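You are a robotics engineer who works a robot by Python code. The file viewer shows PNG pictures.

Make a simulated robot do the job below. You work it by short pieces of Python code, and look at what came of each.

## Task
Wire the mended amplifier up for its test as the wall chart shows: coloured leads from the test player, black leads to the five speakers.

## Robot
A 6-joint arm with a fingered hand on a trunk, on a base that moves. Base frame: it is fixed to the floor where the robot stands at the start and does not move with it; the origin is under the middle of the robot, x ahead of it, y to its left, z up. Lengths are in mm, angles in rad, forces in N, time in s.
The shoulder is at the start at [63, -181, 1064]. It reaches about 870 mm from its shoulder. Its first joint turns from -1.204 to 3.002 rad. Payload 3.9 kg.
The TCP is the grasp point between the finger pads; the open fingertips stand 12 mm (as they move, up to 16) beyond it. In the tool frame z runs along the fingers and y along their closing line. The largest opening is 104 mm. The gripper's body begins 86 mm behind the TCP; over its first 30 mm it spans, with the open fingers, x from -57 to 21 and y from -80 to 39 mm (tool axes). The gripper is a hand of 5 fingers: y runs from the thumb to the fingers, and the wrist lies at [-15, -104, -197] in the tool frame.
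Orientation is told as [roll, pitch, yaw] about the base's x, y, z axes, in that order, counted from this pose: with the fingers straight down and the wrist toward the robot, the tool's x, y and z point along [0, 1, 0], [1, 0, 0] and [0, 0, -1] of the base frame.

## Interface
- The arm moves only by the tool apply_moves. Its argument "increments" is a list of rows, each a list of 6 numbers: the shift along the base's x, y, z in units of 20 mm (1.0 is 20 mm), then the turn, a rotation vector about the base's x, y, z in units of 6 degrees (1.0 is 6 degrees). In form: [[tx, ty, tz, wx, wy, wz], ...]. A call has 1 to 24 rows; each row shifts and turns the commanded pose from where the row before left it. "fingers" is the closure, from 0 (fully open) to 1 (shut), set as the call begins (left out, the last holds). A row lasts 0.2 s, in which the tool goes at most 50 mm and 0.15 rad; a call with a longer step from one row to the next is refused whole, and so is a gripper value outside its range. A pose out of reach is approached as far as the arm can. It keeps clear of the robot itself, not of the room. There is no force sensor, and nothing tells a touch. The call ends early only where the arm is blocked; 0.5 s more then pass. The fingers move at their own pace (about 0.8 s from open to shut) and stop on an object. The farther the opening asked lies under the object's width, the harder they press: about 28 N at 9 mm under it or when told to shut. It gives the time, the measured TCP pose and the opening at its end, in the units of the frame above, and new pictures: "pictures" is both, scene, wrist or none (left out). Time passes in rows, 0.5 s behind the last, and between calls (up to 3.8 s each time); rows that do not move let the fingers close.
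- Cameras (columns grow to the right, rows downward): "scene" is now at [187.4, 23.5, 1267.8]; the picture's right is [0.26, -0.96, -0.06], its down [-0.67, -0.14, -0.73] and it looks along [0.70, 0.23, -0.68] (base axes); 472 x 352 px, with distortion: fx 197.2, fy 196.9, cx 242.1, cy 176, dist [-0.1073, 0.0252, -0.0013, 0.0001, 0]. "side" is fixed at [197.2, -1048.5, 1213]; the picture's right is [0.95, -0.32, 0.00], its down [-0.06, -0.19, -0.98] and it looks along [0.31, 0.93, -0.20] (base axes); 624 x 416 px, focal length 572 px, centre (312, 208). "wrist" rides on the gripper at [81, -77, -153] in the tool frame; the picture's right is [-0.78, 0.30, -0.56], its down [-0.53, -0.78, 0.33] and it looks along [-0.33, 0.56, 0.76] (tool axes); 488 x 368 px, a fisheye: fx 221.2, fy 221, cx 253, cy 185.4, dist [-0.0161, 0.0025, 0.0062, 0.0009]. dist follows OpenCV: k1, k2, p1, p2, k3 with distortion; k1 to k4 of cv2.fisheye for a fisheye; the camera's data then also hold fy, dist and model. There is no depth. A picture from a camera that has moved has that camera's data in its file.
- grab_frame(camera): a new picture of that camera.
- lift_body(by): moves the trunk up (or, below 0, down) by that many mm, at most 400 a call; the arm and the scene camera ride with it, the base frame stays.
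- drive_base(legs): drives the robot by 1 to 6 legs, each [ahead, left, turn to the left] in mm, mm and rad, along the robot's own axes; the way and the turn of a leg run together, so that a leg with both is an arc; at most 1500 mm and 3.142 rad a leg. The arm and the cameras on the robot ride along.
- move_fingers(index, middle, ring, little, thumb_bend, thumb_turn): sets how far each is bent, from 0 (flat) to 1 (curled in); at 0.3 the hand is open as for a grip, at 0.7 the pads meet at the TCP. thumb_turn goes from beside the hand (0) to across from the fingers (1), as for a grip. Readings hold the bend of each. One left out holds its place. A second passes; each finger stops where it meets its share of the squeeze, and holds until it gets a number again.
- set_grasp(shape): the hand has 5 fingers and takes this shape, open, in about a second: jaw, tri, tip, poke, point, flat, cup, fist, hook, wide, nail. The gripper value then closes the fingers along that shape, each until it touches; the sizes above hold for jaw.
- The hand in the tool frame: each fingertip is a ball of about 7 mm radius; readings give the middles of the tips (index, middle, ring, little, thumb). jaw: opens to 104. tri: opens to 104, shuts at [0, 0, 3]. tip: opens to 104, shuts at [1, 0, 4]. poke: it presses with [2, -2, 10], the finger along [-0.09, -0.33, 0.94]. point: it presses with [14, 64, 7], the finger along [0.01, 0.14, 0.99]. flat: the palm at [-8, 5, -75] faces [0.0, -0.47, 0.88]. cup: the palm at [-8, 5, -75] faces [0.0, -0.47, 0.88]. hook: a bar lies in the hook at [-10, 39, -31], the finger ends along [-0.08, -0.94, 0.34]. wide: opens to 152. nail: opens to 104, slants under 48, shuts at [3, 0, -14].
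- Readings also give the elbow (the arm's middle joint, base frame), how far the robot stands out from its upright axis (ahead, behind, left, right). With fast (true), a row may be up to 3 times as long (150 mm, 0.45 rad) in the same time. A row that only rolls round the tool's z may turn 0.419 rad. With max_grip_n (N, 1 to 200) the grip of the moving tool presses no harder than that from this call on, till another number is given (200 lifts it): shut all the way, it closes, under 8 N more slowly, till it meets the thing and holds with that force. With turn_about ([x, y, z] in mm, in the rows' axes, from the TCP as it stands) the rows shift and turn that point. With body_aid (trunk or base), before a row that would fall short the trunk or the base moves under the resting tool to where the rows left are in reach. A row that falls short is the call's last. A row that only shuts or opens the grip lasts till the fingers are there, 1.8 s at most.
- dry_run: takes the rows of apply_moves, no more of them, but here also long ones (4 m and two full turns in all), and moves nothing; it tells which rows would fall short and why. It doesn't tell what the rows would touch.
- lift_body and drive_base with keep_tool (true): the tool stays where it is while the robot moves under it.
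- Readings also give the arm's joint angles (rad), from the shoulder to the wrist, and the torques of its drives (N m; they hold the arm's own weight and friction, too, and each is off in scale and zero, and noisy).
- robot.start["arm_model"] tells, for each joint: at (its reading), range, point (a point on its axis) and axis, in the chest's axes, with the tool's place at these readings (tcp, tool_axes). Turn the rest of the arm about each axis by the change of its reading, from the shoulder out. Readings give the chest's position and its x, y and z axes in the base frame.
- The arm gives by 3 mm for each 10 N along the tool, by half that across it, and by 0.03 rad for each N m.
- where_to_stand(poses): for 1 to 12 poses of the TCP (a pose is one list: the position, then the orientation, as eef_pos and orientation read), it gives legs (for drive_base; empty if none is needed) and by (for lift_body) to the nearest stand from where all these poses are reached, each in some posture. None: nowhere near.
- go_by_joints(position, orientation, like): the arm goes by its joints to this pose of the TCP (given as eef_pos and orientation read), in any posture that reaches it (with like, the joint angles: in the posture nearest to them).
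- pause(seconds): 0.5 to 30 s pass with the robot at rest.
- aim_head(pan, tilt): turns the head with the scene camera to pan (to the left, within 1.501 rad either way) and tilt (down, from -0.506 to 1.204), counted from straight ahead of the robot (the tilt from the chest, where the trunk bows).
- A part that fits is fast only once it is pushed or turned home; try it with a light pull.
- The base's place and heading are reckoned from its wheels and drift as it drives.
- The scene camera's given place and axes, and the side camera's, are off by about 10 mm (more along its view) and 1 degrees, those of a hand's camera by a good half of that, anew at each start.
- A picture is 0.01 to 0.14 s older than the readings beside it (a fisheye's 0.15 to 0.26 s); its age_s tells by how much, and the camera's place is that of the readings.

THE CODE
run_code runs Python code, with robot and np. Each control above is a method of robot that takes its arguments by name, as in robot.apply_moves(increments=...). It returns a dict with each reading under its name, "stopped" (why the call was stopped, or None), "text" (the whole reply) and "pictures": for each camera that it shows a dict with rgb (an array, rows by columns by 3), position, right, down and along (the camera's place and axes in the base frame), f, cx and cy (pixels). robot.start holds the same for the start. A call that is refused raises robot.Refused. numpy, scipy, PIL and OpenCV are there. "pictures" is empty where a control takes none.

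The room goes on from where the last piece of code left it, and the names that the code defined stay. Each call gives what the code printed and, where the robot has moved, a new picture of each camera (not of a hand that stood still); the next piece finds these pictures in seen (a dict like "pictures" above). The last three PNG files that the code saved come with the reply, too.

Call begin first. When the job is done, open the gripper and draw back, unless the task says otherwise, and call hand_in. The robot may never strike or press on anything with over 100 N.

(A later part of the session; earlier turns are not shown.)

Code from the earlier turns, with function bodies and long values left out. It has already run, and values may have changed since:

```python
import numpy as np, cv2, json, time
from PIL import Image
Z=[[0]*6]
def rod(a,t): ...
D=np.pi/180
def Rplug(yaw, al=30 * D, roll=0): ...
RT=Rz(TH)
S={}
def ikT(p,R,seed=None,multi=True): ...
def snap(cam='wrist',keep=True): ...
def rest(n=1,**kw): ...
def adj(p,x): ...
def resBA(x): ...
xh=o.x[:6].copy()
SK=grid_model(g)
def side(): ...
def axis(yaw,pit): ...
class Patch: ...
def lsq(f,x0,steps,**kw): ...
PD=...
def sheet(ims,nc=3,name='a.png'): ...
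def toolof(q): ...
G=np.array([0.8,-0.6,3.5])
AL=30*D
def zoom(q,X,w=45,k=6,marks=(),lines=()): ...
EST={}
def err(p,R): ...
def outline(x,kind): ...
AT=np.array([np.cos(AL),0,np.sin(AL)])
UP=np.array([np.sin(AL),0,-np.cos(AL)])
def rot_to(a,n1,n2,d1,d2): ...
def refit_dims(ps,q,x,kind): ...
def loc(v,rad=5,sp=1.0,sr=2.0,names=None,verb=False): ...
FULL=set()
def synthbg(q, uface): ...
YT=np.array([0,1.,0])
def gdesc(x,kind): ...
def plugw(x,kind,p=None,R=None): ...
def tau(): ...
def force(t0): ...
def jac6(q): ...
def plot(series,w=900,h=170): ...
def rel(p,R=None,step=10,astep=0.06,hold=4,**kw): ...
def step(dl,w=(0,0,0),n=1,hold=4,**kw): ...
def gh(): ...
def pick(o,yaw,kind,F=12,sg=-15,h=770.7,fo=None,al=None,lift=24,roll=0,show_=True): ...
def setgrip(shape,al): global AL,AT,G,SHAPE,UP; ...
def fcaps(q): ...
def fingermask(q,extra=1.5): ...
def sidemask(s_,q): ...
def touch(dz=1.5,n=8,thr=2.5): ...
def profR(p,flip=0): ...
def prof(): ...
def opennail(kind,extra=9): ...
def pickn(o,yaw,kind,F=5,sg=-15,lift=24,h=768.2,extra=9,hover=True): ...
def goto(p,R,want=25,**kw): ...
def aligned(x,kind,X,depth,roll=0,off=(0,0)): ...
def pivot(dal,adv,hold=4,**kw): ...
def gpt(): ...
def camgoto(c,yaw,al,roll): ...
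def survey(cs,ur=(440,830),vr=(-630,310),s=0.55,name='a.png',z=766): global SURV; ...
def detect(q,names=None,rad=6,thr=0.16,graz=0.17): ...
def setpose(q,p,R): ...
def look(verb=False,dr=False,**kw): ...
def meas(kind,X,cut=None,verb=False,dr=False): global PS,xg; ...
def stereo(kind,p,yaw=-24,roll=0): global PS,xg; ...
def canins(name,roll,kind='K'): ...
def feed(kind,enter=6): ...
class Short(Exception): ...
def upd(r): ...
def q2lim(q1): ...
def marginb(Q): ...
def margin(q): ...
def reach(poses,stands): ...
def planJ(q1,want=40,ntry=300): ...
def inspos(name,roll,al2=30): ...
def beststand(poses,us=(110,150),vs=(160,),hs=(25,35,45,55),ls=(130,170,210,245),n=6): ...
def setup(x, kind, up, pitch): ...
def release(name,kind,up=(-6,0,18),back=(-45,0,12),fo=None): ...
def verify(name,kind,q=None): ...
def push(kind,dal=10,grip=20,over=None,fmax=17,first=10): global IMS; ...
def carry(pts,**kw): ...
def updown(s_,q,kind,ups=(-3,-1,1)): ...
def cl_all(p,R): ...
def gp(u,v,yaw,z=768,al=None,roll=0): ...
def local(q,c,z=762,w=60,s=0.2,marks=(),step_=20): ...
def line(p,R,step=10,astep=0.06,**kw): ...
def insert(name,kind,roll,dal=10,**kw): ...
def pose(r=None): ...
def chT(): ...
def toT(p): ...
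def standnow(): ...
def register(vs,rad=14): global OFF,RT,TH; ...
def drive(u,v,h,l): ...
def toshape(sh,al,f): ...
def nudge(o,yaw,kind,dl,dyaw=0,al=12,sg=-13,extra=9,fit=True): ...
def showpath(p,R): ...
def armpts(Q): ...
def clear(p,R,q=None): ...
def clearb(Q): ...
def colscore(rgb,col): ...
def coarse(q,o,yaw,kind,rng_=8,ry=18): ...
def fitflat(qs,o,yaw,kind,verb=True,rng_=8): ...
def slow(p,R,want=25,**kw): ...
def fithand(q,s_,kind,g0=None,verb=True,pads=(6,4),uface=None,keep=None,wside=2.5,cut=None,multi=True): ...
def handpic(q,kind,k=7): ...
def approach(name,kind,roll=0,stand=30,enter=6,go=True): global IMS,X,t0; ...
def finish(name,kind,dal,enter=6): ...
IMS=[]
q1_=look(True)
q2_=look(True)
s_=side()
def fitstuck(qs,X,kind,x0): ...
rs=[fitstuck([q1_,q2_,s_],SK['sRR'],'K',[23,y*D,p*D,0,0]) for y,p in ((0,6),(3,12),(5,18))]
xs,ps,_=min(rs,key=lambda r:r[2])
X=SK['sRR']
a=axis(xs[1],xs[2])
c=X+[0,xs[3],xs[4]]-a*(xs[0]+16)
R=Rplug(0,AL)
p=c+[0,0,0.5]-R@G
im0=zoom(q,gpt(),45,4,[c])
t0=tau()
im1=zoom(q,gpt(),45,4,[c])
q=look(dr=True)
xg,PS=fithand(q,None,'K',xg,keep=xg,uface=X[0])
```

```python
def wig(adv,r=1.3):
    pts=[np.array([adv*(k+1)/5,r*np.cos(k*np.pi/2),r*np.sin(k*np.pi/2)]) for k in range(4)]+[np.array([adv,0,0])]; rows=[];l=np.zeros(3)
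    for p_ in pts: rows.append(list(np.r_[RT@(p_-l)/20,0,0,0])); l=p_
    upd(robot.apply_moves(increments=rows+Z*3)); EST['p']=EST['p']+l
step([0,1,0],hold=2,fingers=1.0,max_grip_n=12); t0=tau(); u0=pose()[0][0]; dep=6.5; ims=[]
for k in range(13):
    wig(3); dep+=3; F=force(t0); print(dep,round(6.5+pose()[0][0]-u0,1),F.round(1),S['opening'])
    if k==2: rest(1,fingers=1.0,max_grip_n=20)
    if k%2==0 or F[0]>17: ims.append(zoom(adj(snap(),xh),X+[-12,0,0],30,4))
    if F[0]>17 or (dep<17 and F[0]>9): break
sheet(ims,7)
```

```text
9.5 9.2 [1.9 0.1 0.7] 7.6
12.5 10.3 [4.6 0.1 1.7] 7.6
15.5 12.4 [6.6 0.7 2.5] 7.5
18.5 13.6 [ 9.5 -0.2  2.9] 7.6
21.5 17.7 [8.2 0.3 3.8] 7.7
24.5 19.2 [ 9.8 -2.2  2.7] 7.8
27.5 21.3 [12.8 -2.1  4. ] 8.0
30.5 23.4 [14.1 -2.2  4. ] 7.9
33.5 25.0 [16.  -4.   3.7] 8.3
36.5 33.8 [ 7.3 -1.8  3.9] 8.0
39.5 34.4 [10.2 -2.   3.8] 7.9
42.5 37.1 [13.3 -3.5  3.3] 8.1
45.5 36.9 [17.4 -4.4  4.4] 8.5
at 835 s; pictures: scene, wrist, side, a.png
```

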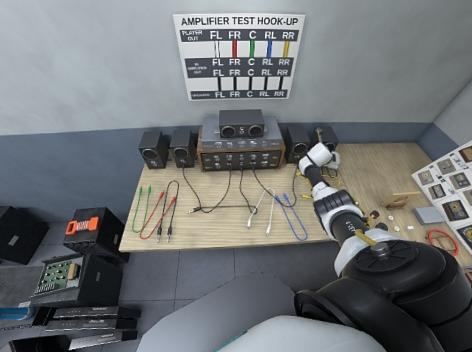

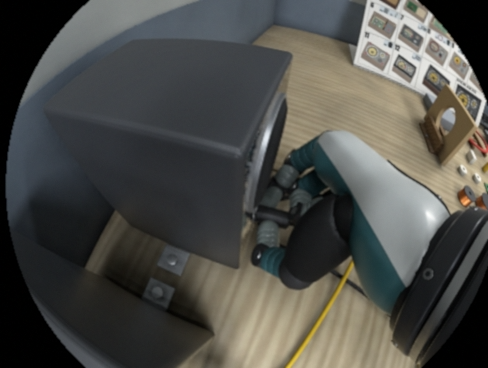

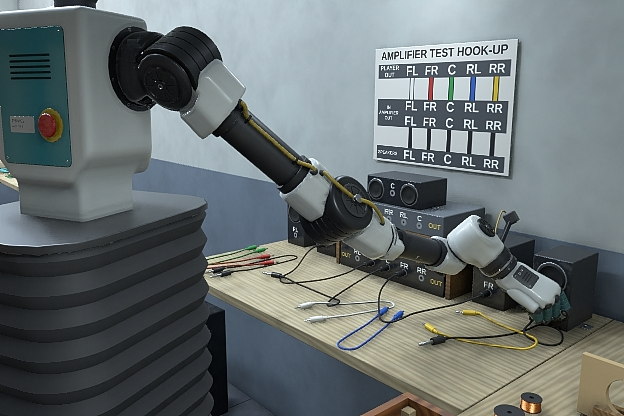

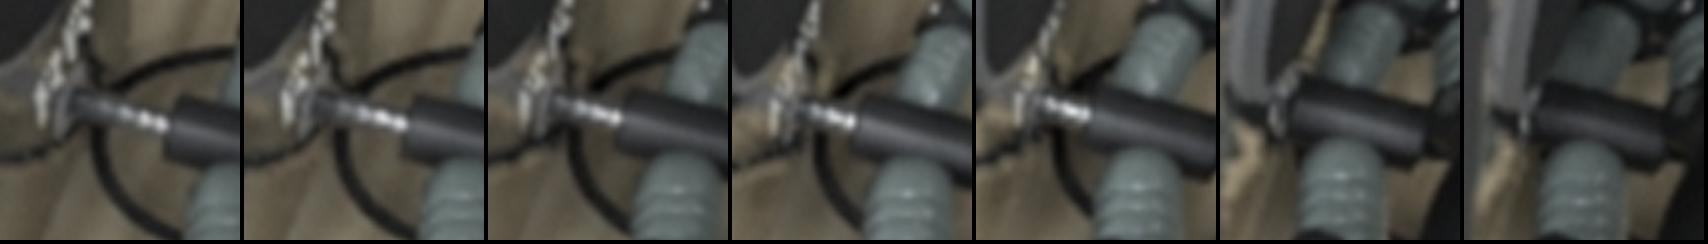

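```python
step([0,0,-2],hold=2); release('sRR','K')
```

```text
pull [-2.2 -0.3  2.6]
sRR gap by rear edge 1.75 rings 0
at 845 s; pictures: scene, wrist, side, b.png
```

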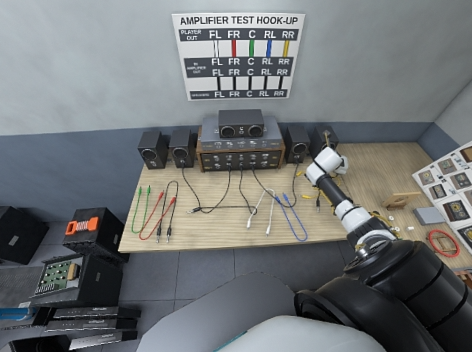

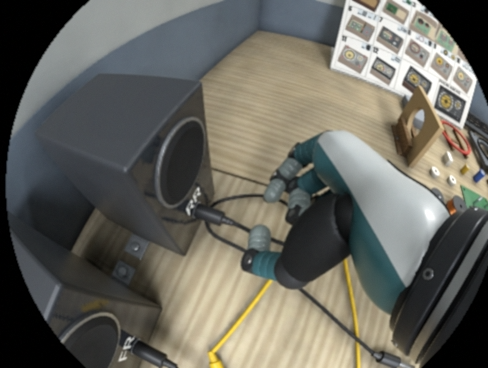

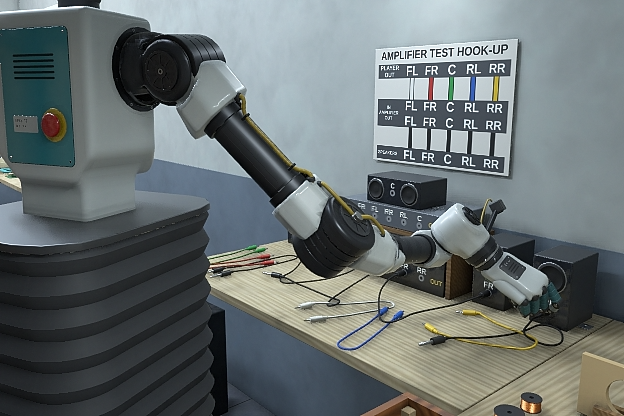

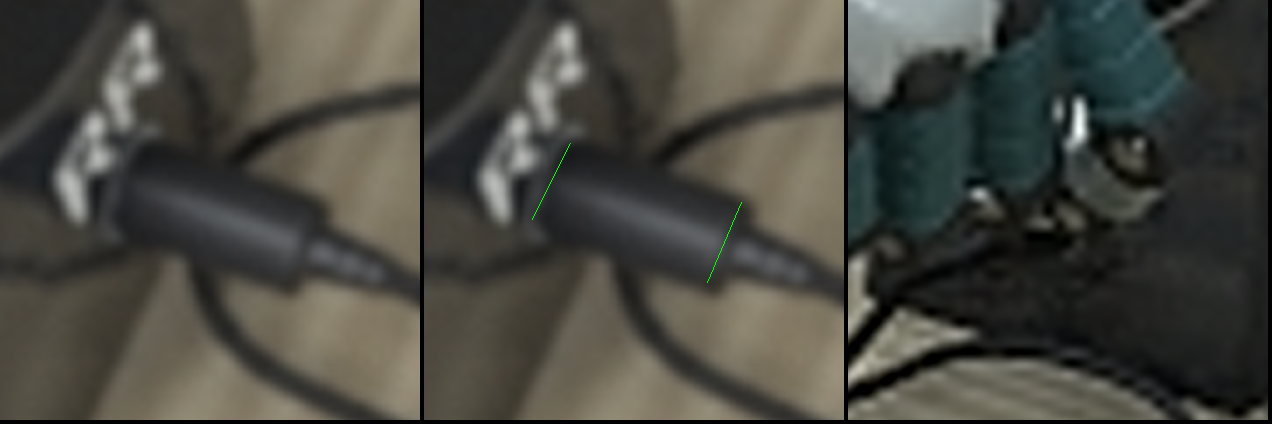

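```python
import inspect
print(FULL, pose(), standnow())
```

```text
up (rgb, name, box=None, s=3)
camR (p)
proj (p, X)
ray (p, uv)
tri (obs)
onplane (p, uv, val, ax=2)
sc (u, v)
sd (u, v)
show (r, keys=('time', 'eef_pos', 'orientation', 'opening', 'bend', 'fingertips', 'stopped'))
o2R (o)
R2o (R)
rod (a, t)
fk (q, full=False)
ik (p, R, q, it=40)
chest (r)
Rz (t)
Rx (t)
Ry (t)
Rplug (yaw, al=0.5235987755982988, roll=0)
sols (p, R, stand, n=8)
fkb (Q)
ikb (p, R, Q, it=30)
chestof (l)
reach (poses, stands)
ortho (p, z, ur, vr, s, M=None)
grid (im, ur, vr, s, step, col=(255, 255, 0))
upd (r)
pose (r=None)
qnow ()
chT ()
ikT (p, R, seed=None, multi=True)
fkT (Q)
margin (q)
bdist (X)
clear (p, R, q=None)
rows_from (path, p, R)
linpath (p0, R0_, p, R, step=35, astep=0.11)
checkpath (path, q=None)
runpath (path, **kw)
jpath (q1, qa=None)
dry (path)
standnow ()
yawmap (st, z, roll=0, al=30, us=(780, 700, 620, 540), vs=(250, 100, -50, -200, -350, -500))
pick (o, yaw, kind, F=12, sg=-15, h=770.7, fo=None, al=None, lift=24, roll=0, show_=True)
clearb (Q)
planJ (q1, want=40, ntry=300)
toT (p)
snap (cam='wrist', keep=True)
goto (p, R, want=25, **kw)
rest (n=1, **kw)
sheet (ims, nc=3, name='a.png')
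face (p, u, vr, zr, s, tilt=0)
ringcoarse (p, X, hole, rad=14)
ringfit (p, X, hole, mask=None, sig=0.75, Ro=8.0)
holeof (k)
adj (p, x)
resBA (x)
detect (q, names=None, rad=6, thr=0.16, graz=0.17)
grid_model (g)
BA (OBS, sp=1.0, sr=3.0)
reframe (dth)
pnp (q, det, sp=1.0, sr=2.0)
loc (v, rad=5, sp=1.0, sr=2.0, names=None, verb=False)
top (p, z, ur, vr, s)
hp (I)
camgoto (c, yaw, al, roll)
mosaic (vs, z, ur, vr, s)
side ()
axis (yaw, pit)
Patch (p, o, a, d, mask=None, pad=4, smin=None, ss=3, sig=None, bg=None, w=1.0)
lsq (f, x0, steps, **kw)
fitdims (ids, o, yaw, kind)
toolof (q)
zoom (q, X, w=45, k=6, marks=(), lines=())
fingermask (q, extra=1.5)
fitflat (qs, o, yaw, kind, verb=True, rng_=8)
grasp_pose (o, yaw, h, sg=-15, al=None, roll=0)
look (verb=False, dr=False, **kw)
rel (p, R=None, step=10, astep=0.06, hold=4, **kw)
err (p, R)
outline (x, kind)
rot_to (a, n1, n2, d1, d2)
fithand (q, s_, kind, g0=None, verb=True, pads=(6, 4), uface=None, keep=None, wside=2.5, cut=None, multi=True)
refit_dims (ps, q, x, kind)
synthbg (q, uface)
sidemask (s_, q)
gdesc (x, kind)
plugw (x, kind, p=None, R=None)
aligned (x, kind, X, depth, roll=0, off=(0, 0))
tau ()
force (t0)
step (dl, w=(0, 0, 0), n=1, hold=4, **kw)
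jac6 (q)
plot (series, w=900, h=170)
gh ()
setgrip (shape, al)
fcaps (q)
touch (dz=1.5, n=8, thr=2.5)
profR (p, flip=0)
prof ()
opennail (kind, extra=9)
meas (kind, X, cut=None, verb=False, dr=False)
pivot (dal, adv, hold=4, **kw)
gpt ()
survey (cs, ur=(440, 830), vr=(-630, 310), s=0.55, name='a.png', z=766)
setpose (q, p, R)
stereo (kind, p, yaw=-24, roll=0)
canins (name, roll, kind='K')
approach (name, kind, roll=0, stand=30, enter=6, go=True)
feed (kind, enter=6)
q2lim (q1)
marginb (Q)
inspos (name, roll, al2=30)
gp (u, v, yaw, z=768, al=None, roll=0)
beststand (poses, us=(110, 150), vs=(160,), hs=(25, 35, 45, 55), ls=(130, 170, 210, 245), n=6)
setup (x, kind, up, pitch)
push (kind, dal=10, grip=20, over=None, fmax=17, first=10)
release (name, kind, up=(-6, 0, 18), back=(-45, 0, 12), fo=None)
verify (name, kind, q=None)
carry (pts, **kw)
updown (s_, q, kind, ups=(-3, -1, 1))
cl_all (p, R)
local (q, c, z=762, w=60, s=0.2, marks=(), step_=20)
line (p, R, step=10, astep=0.06, **kw)
slow (p, R, want=25, **kw)
insert (name, kind, roll, dal=10, **kw)
register (vs, rad=14)
drive (u, v, h, l)
toshape (sh, al, f)
nudge (o, yaw, kind, dl, dyaw=0, al=12, sg=-13, extra=9, fit=True)
showpath (p, R)
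armpts (Q)
colscore (rgb, col)
coarse (q, o, yaw, kind, rng_=8, ry=18)
handpic (q, kind, k=7)
finish (name, kind, dal, enter=6)
fitstuck (qs, X, kind, x0)
wig (adv, r=1.3)
{'sFL', 'sRR', 'sFR', 'outFL', 'outC', 'outFR'} (array([ 772.04, -555.57,  808.3 ]), array([[ 0.86,  0.01,  0.51],
       [ 0.01, -1.  ,  0.  ],
       [ 0.51,  0.  , -0.86]])) (114.5, -106.8, 0.43723434999377825, 175.0)
at 845 s; pictures: none, as the robot has not moved
```

```python
step([-20,20,40],n=3)
survey([([640,-500,970],30,-5,10),([560,-430,970],50,-5,10),([640,-330,970],50,-5,10)],ur=(440,850),vr=(-630,-130),s=0.42)
print(len(SURV))
```

```text
skip [640, -500, 970] [ 588.43 -589.5   821.07] None
skip [560, -430, 970] [ 542.16 -531.74  821.07] None
1
at 851 s; pictures: scene, wrist, side, a.png
```

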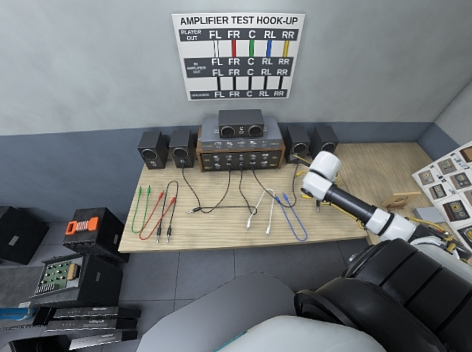

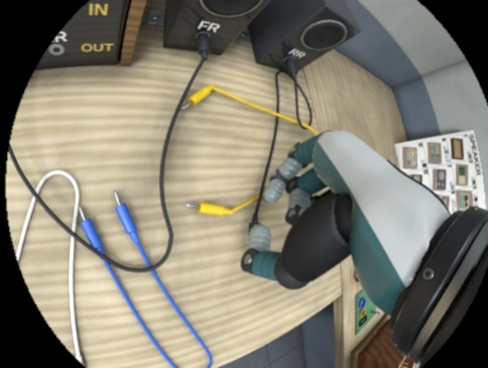

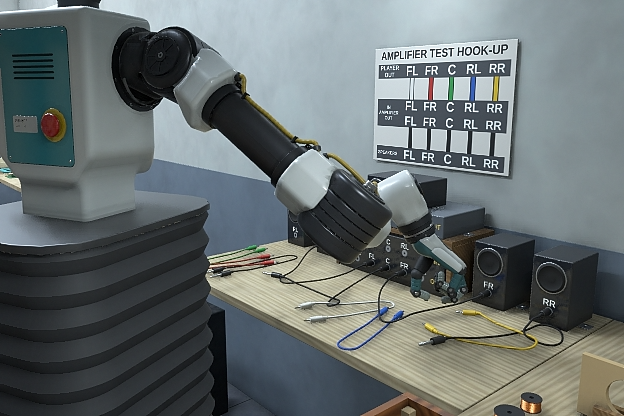

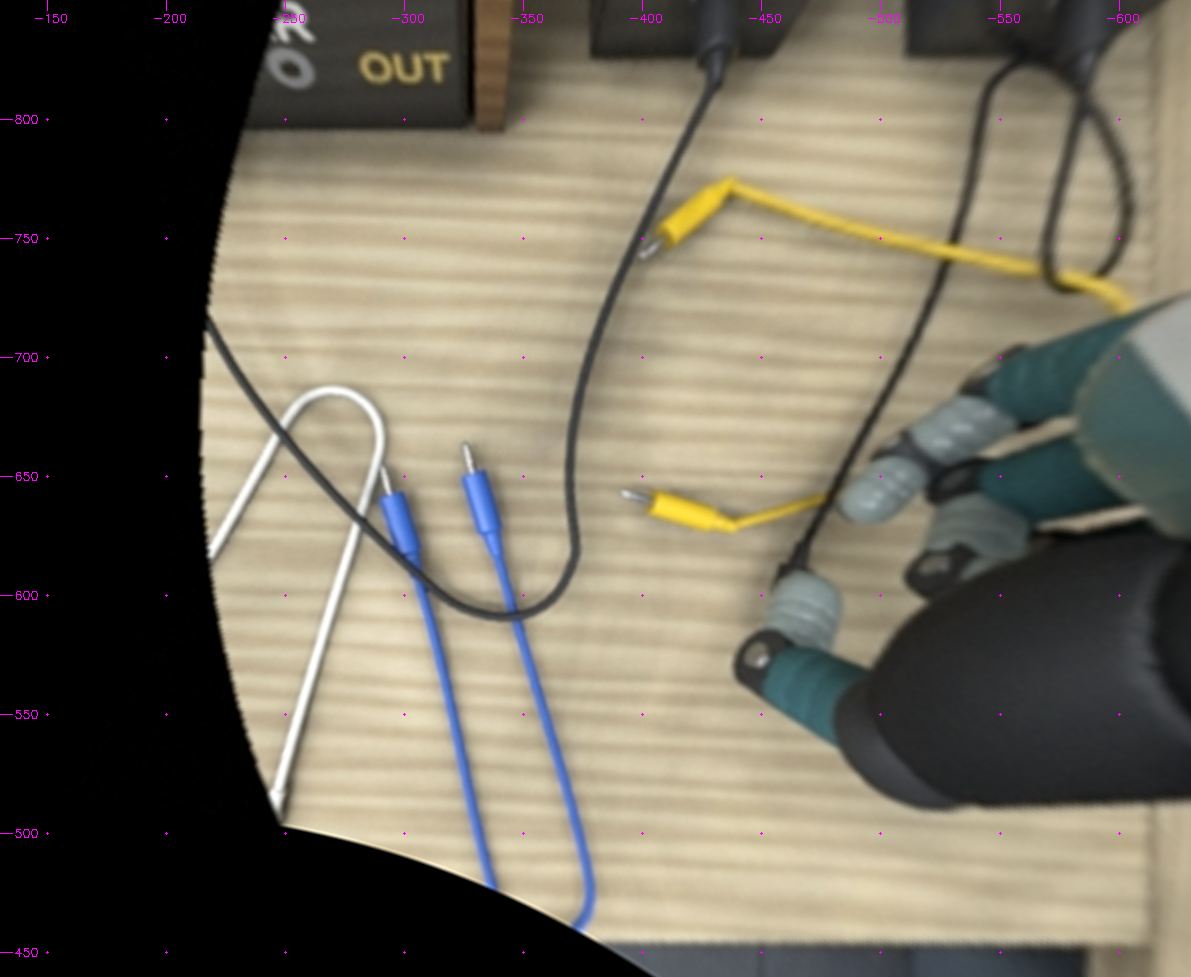

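```python
s_=side()
Image.fromarray(zoom(s_,np.array([660,-480,765.]),110,5)).save('b.png')
Image.fromarray(local(s_,(620,-470),z=765,w=130,s=0.3,step_=20)).save('c.png')
setgrip('nail',27)
P=[gp(600,-460,160),gp(600,-460,160,800),gp(620,-430,110,810),gp(640,-400,60,810),gp(690,-300,10,800)]+inspos('outRR',20,36)
print(reach(P,[standnow()])[0])
beststand(P,us=(110,150),vs=(-200,-106,0),hs=(10,25,40,55),ls=(130,175,220))
```

```text
[[0.11 0.35 0.27 0.36 0.25 0.33 0.38 0.38]]
[ 110. -200.   25.  220.] [0.33 0.47 0.4  0.42 0.09 0.16 0.23 0.25]
[ 110. -200.   25.  175.] [0.48 0.5  0.23 0.52 0.08 0.16 0.23 0.24]
[ 150. -106.   25.  220.] [-0.02  0.4   0.27  0.31  0.17  0.24  0.31  0.31]
[ 150. -200.   25.  220.] [ 0.56  0.59  0.24  0.39 -0.01  0.08  0.15  0.17]
[ 110. -106.   10.  130.] [0.07 0.11 0.82 0.62 0.06 0.11 0.17 0.18]
[ 150. -106.   10.  175.] [ 0.16  0.19  0.72  0.52 -0.02  0.05  0.11  0.12]
at 851 s; pictures: b.png, c.png
```

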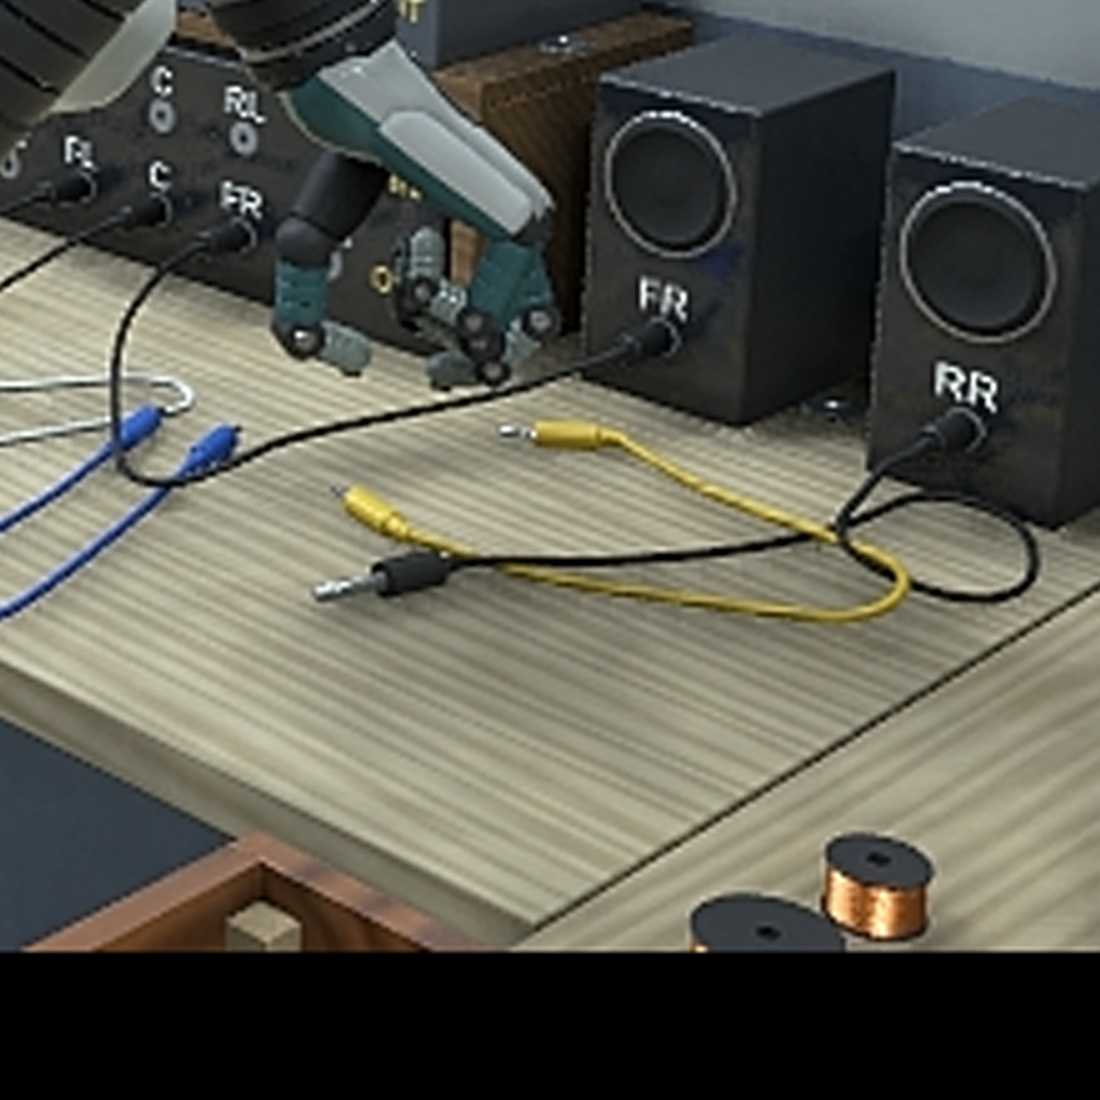

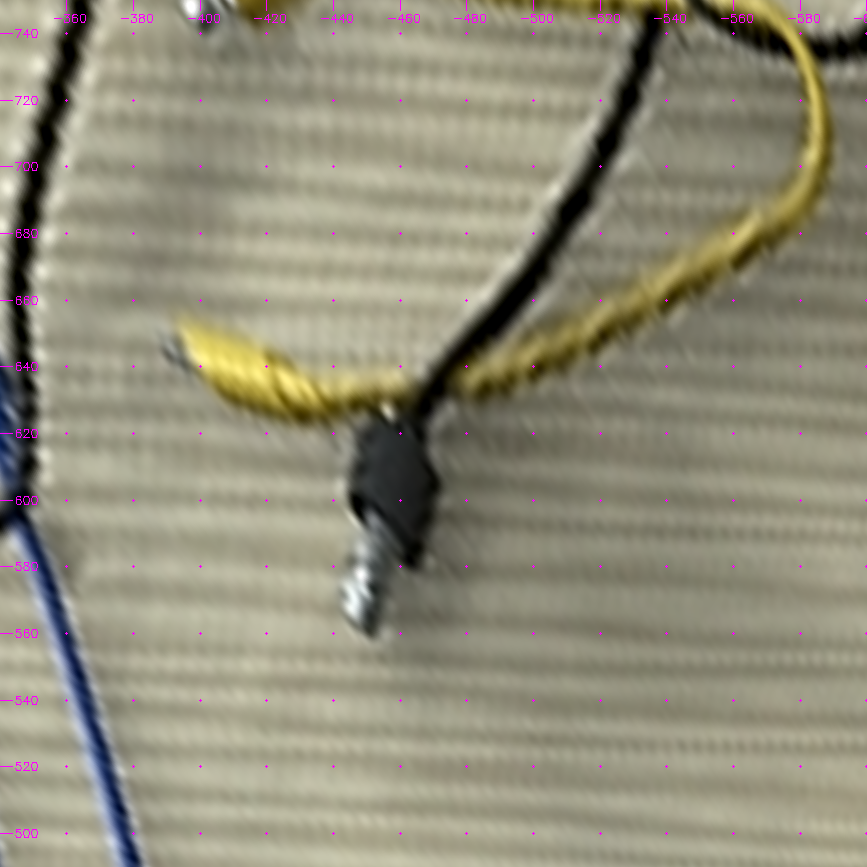

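```python
for al in (23,27,31,33,36):
  for roll in (10,20):
    R=Rplug(0,al*D,roll*D); p=SK['outRR']+[-12,0,2]-R@G; print(al,roll,clear(p,R))
setgrip('nail',23); COL='K'
p,R=gp(607,-460,167,800); q1=ikT(p,R); print(q1,margin(q1)); pa=showpath(p,R)
```

```text
23 10 (-18.9, 0)
23 20 (-18.9, 0)
27 10 (-7.6, 0)
27 20 (-7.6, 0)
31 10 (1.7, 16)
31 20 (1.7, 16)
33 10 (1.8, 16)
33 20 (1.8, 16)
36 10 (2.0, 16)
36 20 (2.0, 16)
[ 0.27  0.95  0.89  1.62 -1.69 -1.34] 0.3209844541593134
[ 627. -433.  832.] yaw 61 pitch -30 (72.6, 15)
[ 627. -439.  828.] yaw 81 pitch -32 (58.6, 15)
[ 624. -445.  826.] yaw 101 pitch -26 (47.0, 15)
[ 620. -450.  824.] yaw 117 pitch -17 (39.8, 15)
[ 616. -454.  821.] yaw 131 pitch -6 (37.4, 15)
[ 612. -457.  817.] yaw 144 pitch 2 (39.4, 11)
[ 609. -459.  810.] yaw 156 pitch 5 (38.2, 11)
[ 607. -460.  802.] yaw 166 pitch 1 (38.5, 16)
[ 607. -460.  800.] yaw 167 pitch 0 (35.0, 16)
at 851 s; pictures: none, as the robot has not moved
```

```python
p,R=gp(607,-460,167,812); slow(p,R); opennail('K'); q=look(); x,ps=fitflat([q],(591,-456),167*D,'K',rng_=10)
sheet([q['rgb'],ps[0].pic(3),local(q,(607,-460),w=70,s=0.3)],3)
```

```text
flat [ 588.  -456.4  765.9] [159.4  -0. ] rms 1.19 coarse 0.49 [ 0.  -1.4]
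at 864 s; pictures: scene, wrist, side, a.png
```

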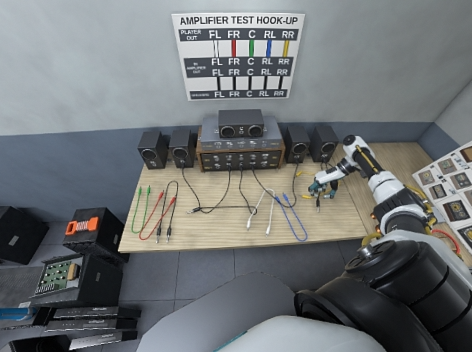

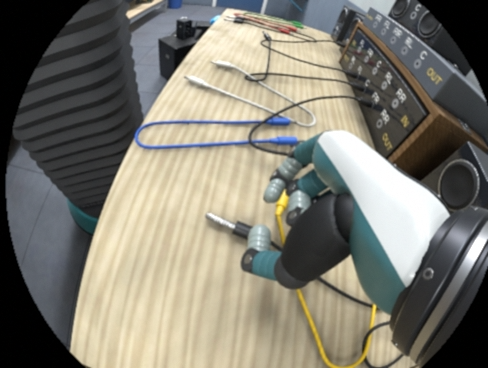

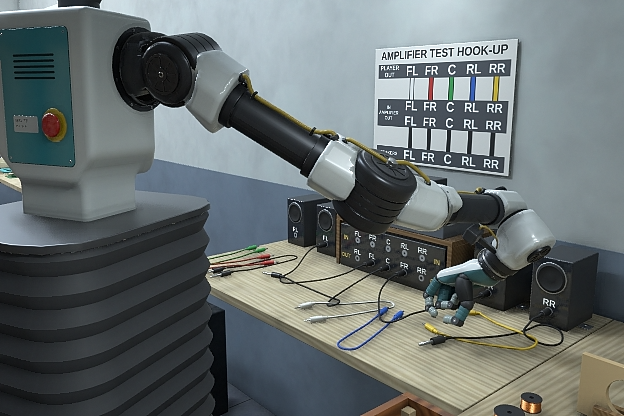

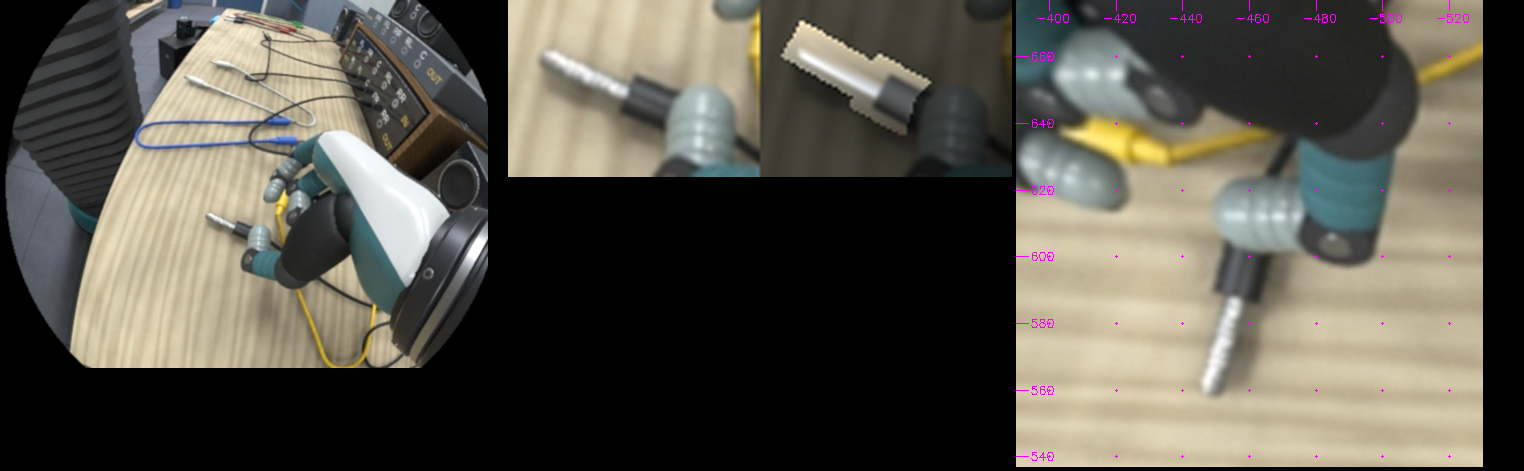

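```python
xg=pickn(x[:2],x[3],'K',sg=-16)
```

```text
flat [ 587.9 -456.7  765.9] [164.1  -0. ] rms 1.41 coarse 0.53 [-1.1 -0.3]
flat [ 588.3 -455.9  765.9] [161.3  -0.1] rms 1.47 coarse 0.47 [-3.6 -1.1]
at [-0.38 -0.06  0.25  0.08 -0.13  0.06] 768.5 -0.1
shut 8.5 [3.1, 10.9, -13.3] [3.3, -14.0, -15.1] 768.4 [-0.09  0.21 -0.57]
hand s=-16.4 y=0.1 up=-2.5 yaw=-4.1 pitch=-0.0 tip [45.9 -3.2 -2.5] rms 1.41
lifted 8.4 [3.1, 10.9, -13.3] [3.3, -14.0, -15.1]
hand s=-16.4 y=0.3 up=-2.5 yaw=-4.2 pitch=-0.0 tip [45.9 -3.1 -2.5] rms 1.26
at 874 s; pictures: scene, wrist, side, a.png
```

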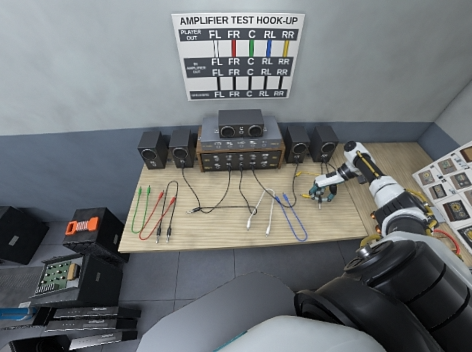

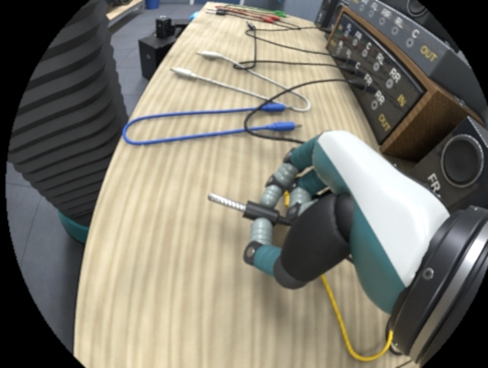

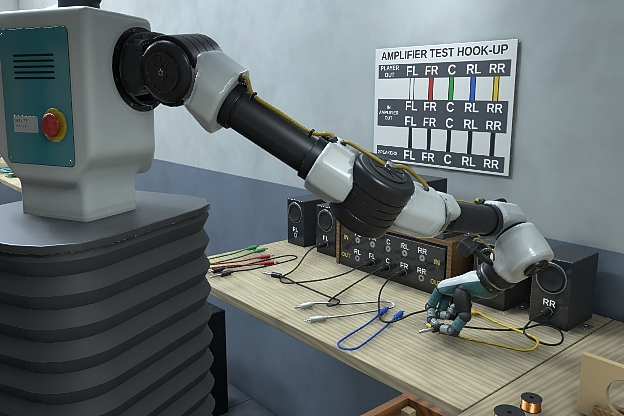

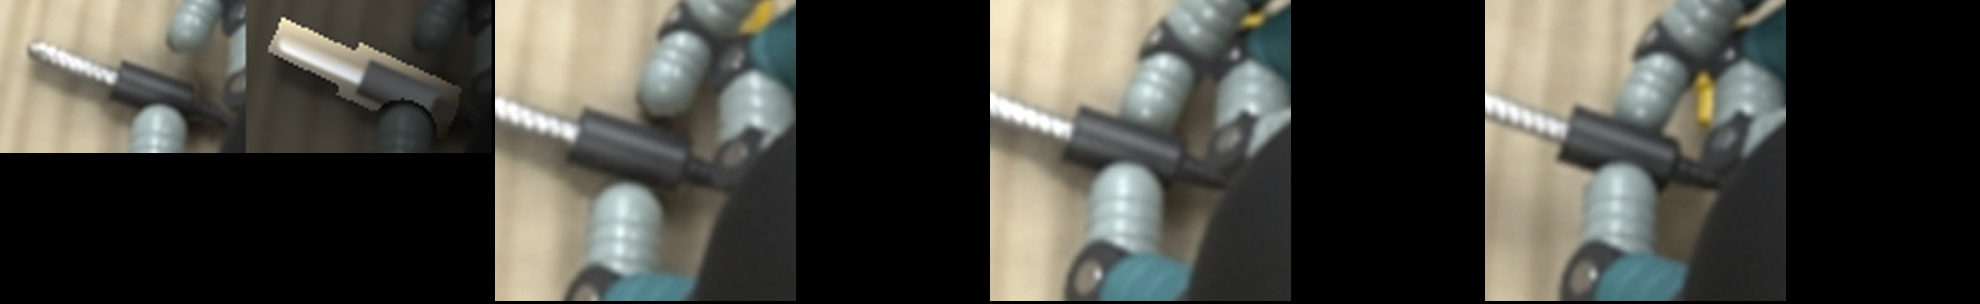

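```python
rest(2,fingers=1.0,max_grip_n=8)
carry([(604,-455,815,150),(612,-435,820,105),(630,-390,822,60),(660,-320,822,20),(680,-285,815,0)])
q=look(); xg,PS=fithand(q,None,'K',xg,keep=xg); s_=side()
sheet([handpic(q,'K',5),zoom(s_,gpt(),60,4)],2); print(S['opening'])
```

```text
no IK [ 611.61 -431.62  805.68]
Traceback (most recent call last):
  File "code120", line 3, in <module>
    carry([(604,-455,815,150),(612,-435,820,105),(630,-390,822,60),(660,-320,822,20),(680,-285,815,0)])
    ~~~~~^^^^^^^^^^^^^^^^^^^^^^^^^^^^^^^^^^^^^^^^^^^^^^^^^^^^^^^^^^^^^^^^^^^^^^^^^^^^^^^^^^^^^^^^^^^^^^
  File "code69", line 5, in carry
    if goto(p,R,want=15,**kw) is None: raise Short('no path')
                                       ^^^^^^^^^^^^^^^^^^^^^^
Short: no path
at 876 s; pictures: scene, wrist, side
```

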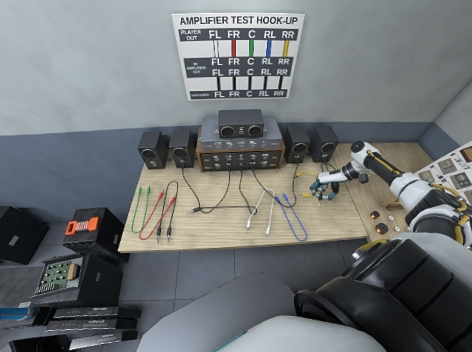

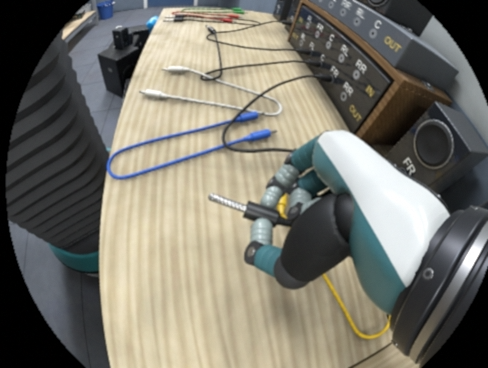

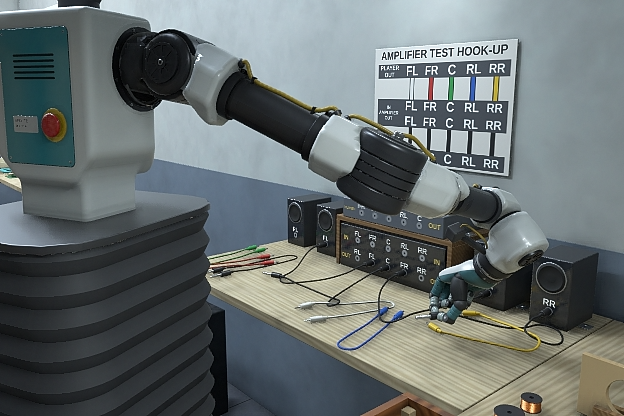

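```python
p,R=gp(640,-380,45,822); print(ikT(p,R)); pa=showpath(p,R)
```

```text
[-0.45  0.78  1.94 -0.03 -1.05  1.89]
[ 609. -449.  824.] yaw 148 pitch 0 (61.8, 11)
[ 624. -435.  841.] yaw 140 pitch -2 (74.4, 11)
[ 639. -421.  850.] yaw 127 pitch -8 (81.4, 15)
[ 655. -405.  853.] yaw 111 pitch -16 (84.9, 15)
[ 665. -391.  850.] yaw 93 pitch -18 (82.1, 15)
[ 668. -381.  844.] yaw 75 pitch -16 (85.3, 16)
[ 660. -377.  834.] yaw 58 pitch -8 (71.5, 16)
[ 640. -380.  822.] yaw 45 pitch 0 (57.0, 16)
[ 640. -380.  822.] yaw 45 pitch 0 (57.0, 16)
at 876 s; pictures: none, as the robot has not moved
```

```python
slow(p,R)
carry([(660,-320,822,20),(680,-285,815,0)])
q=look(); xg,PS=fithand(q,None,'K',xg,keep=xg); s_=side()
sheet([handpic(q,'K',5),zoom(s_,gpt(),60,4)],2); print(S['opening'])
```

```text
hand s=-16.3 y=-2.1 up=-2.5 yaw=-0.2 pitch=-0.0 tip [45.9 -2.3 -2.5] rms 1.47
6.9
at 892 s; pictures: scene, wrist, side, a.png
```

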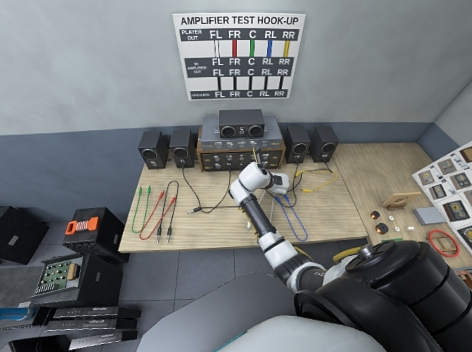

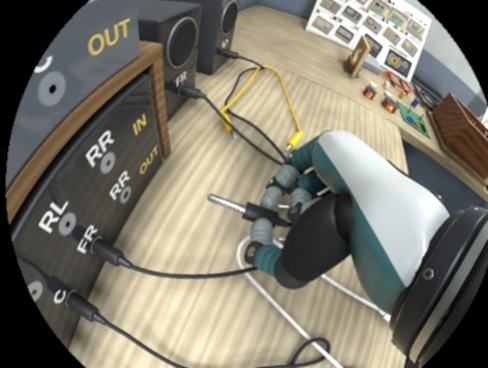

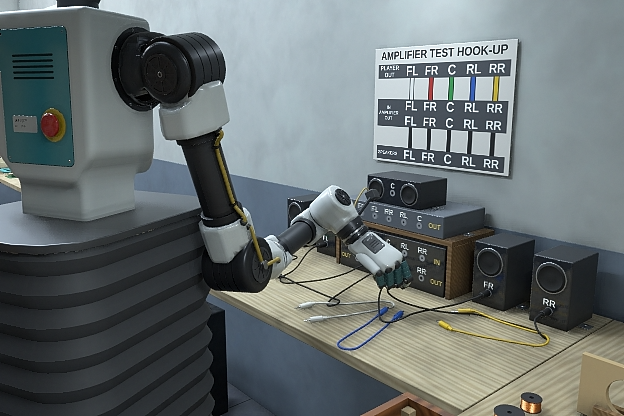

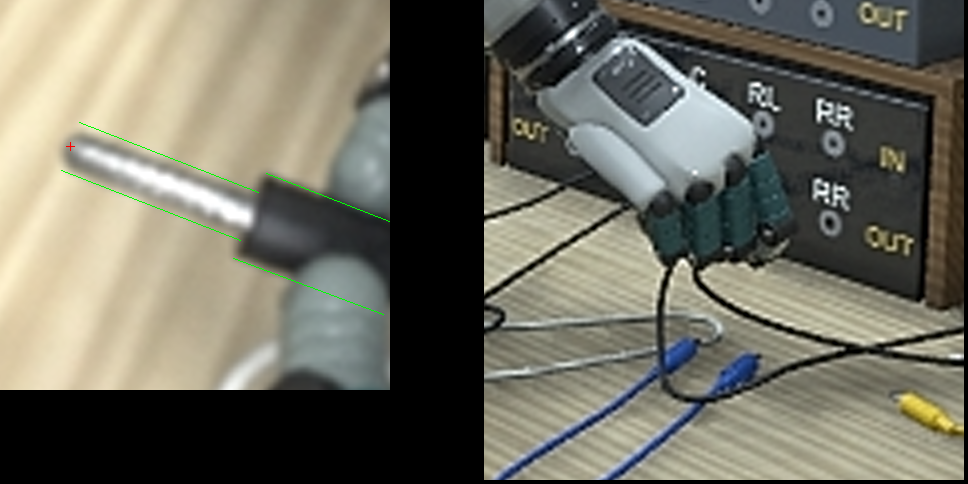

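```python
def push(kind,dal=10,grip=20,over=None,fmax=17,first=10):
    global IMS,DEP
    d=PD[kind]; over=over or (19 if kind=='K' else 14)
    a=rot_to(AT,YT,UP,xg[3],xg[4]); ct=xg[:3]+a*((G-xg[:3])@a); L=d['lp']-(G-xg[:3])@a
    IMS=[]; R0_=EST['R']; c0=EST['p']+R0_@ct; dep0=c0[0]+L-X[0]; yax=np.cross([1,0,0],np.cross(R0_[:,1],[1,0,0])); yax/=np.linalg.norm(yax); log=[]
    def to(dep,f,fl,**kw):
        global DEP
        R=rod(yax,dal*D*f)@R0_; c=np.r_[X[0]+dep-L,c0[1:]+(X[1:]-c0[1:])*fl]; rel(c-R@ct,R,step=3,astep=0.03,hold=3,**kw)
        F=force(t0); rd=(pose()[0]+pose()[1]@ct)[0]+L-X[0]; log.append('%.0f/%.1f:%.1fN'%(dep,rd,F[0])); DEP=dep; return F
    deps=list(np.arange(dep0+2,d['lp']+over+0.1,3. if kind=='K' else 2.)); npv=4 if kind=='K' else 3
    for i,dep in enumerate(deps):
        F=to(dep,min(1,(i+(0 if kind=='K' else 1))/npv),min(1,(i+1)/2),**({'fingers':1.0,'max_grip_n':first} if i==0 else {'fingers':1.0,'max_grip_n':grip} if i==npv else {}))
        if dep>d['lp']+2 or F[0]>fmax: q=adj(snap(),xh); IMS.append(zoom(q,X+[-8,0,0],26,5))
        if F[0]>fmax or S['opening']<2: break
    print(' '.join(log),F.round(1),S['opening']); sheet(IMS[-7:],7,'c.png'); return F
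def finish(name,kind,dal,enter=6,fed=False):
    ok=fed or feed(kind,enter); print('entered',ok,clear(EST['p'],EST['R']))
    if not ok: return False
    F=push(kind,dal=dal)
    if F[0]>14 and S['opening']>2 and DEP>PD[kind]['lp']+7: release(name,kind); return True
    print('NOT RELEASED'); return False
def insert(name,kind,roll,dal=10,**kw):
    ok=approach(name,kind,roll=roll,**kw)
    if not ok: print('not entered'); return False
    return finish(name,kind,dal,fed=True)
xg=setup(xg,'K',-2.2,0.8); print(gdesc(xg,'K'))
for dep,al in ((-30,23),(0,23),(6,23),(12,26),(18,31),(30,33)):
    R=Rplug(0,al*D,20*D); print(dep,al,cl_all(SK['outRR']+[-46+dep,0,2]-R@G,R))
approach('outRR','K',roll=20,stand=36,go=False)
```

```text
s=-16.3 y=-2.2 up=-2.2 yaw=-0.6 pitch=0.8 tip [45.9 -2.7 -1.6]
-30 23 [ 45.  96. 106.  91.  77.  55.  67.  82.  65.  27.  37.  24.  36.  26.  38.  27.  43.]
0 23 [15. 66. 77. 62. 50. 55. 67. 52. 45. 27. 37. 24. 36. 26. 38. 27. 35.]
6 23 [ 9. 60. 71. 56. 44. 55. 66. 46. 39. 27. 37. 24. 36. 26. 38. 27. 29.]
12 26 [12. 60. 72. 54. 41. 51. 63. 43. 35. 25. 35. 22. 35. 25. 37. 27. 23.]
18 31 [20. 64. 77. 55. 41. 45. 60. 42. 31. 20. 30. 19. 32. 23. 35. 26. 18.]
30 33 [13. 56. 70. 46. 31. 42. 52. 32. 20. 18. 28. 18. 30. 23. 24. 14.  6.]
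hand s=-16.6 y=-2.4 up=-2.2 yaw=-1.9 pitch=0.8 tip [46.1 -4.  -1.5] rms 1.26
[-36.38  -0.12   1.23] [1.   0.02 0.01] 4 True
[-29.99   0.16  -1.01] [1.   0.01 0.  ] 3 True
[-11.36  -0.11  -0.01] [1. 0. 0.] 2 [ 0.33  0.09 -0.04]
[-3.25  0.23  0.05] [1. 0. 0.] 1 [-0.88 -0.07 -0.14]
at 898 s; pictures: scene, wrist, side, a.png
```

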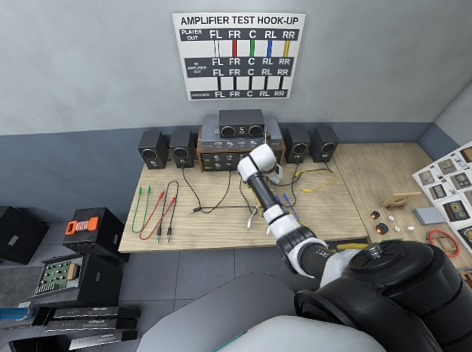

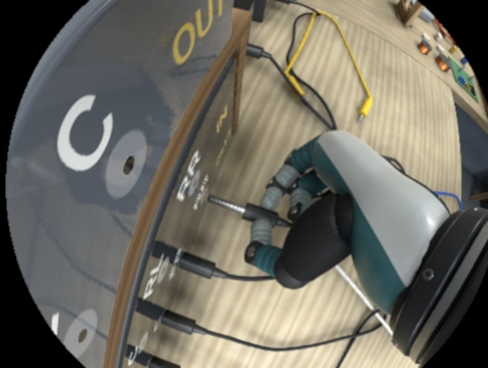

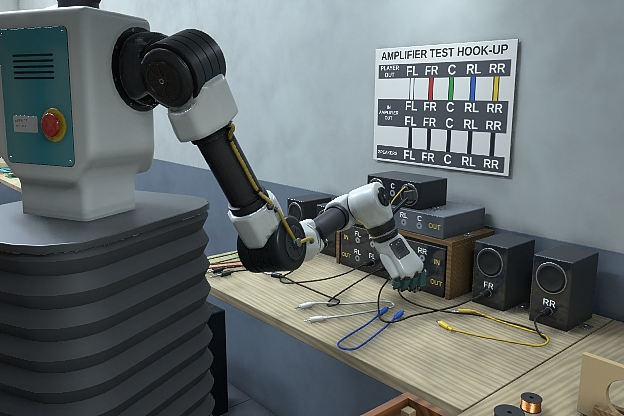

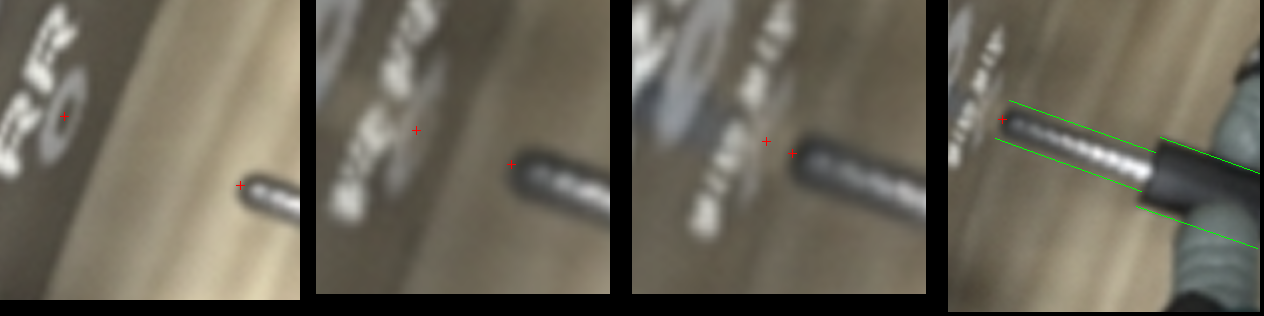

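```python
finish('outRR','K',10)
```

```text
feed cmd -1.3  read -0.5 [ 0.15  0.27 -0.27]
  feed cmd 0.7  read 2.7 [ 0.25 -0.03 -0.07]
  feed cmd 2.7  read 3.2 [0.23 0.07 0.15]
  feed cmd 4.7  read 4.4 [ 0.63  0.05 -0.21]
  feed cmd 6.7  read 7.6 [-0.35  0.38  0.63]
entered True (3.0, 0)
9/6.2:0.6N 12/9.0:2.8N 15/11.9:5.1N 18/13.1:7.1N 21/17.6:5.7N 24/18.9:7.2N 27/19.9:11.9N 30/21.6:13.1N 33/24.2:15.0N 36/26.3:17.1N [17.1 -3.6 -3.1] 6.5
NOT RELEASED
at 914 s; pictures: scene, wrist, side, a.png, c.png
```

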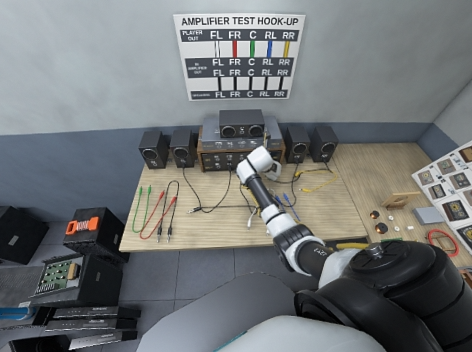

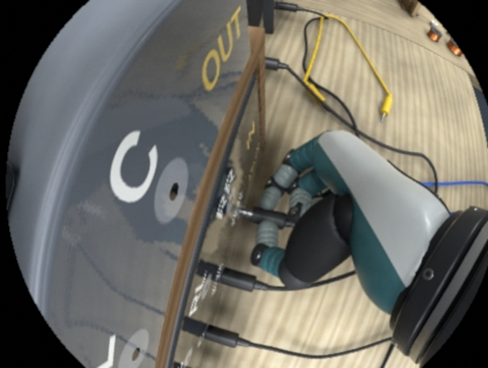

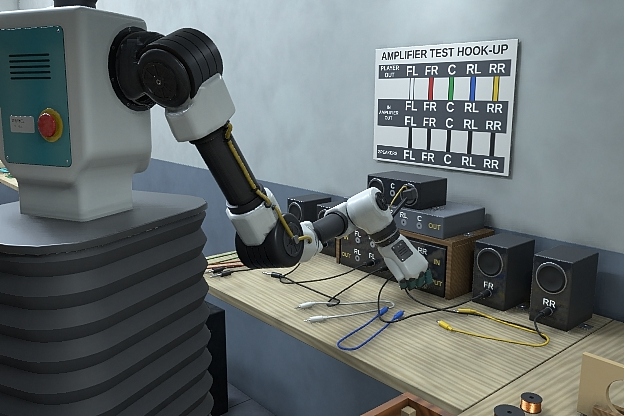

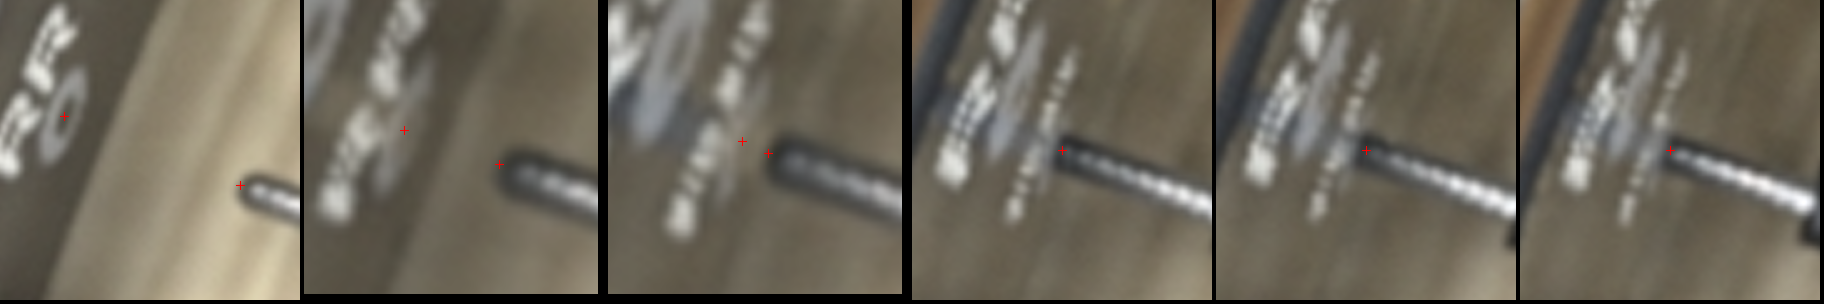

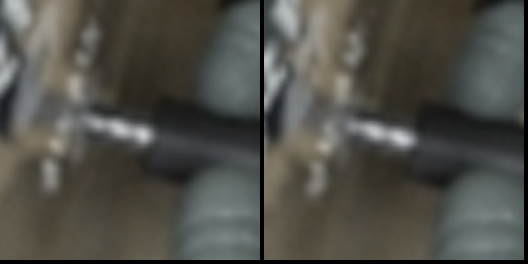

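```python
IMS=[]
for k in range(4):
    wig(1.0); F=force(t0); q=adj(snap(),xh); IMS.append(zoom(q,X+[-8,0,0],30,6)); print(F.round(1),S['opening'],clear(*pose()))
    if F[0]>22: break
sheet(IMS,4)
```

```text
[12.3 -2.3 -1.3] 6.4 (4.3, 16)
[13.4 -2.3 -1.8] 6.2 (3.5, 16)
[11.5 -1.8 -1.7] 6.0 (1.4, 16)
[13.3 -2.5 -2.3] 6.0 (1.5, 16)
at 921 s; pictures: scene, wrist, side, a.png
```

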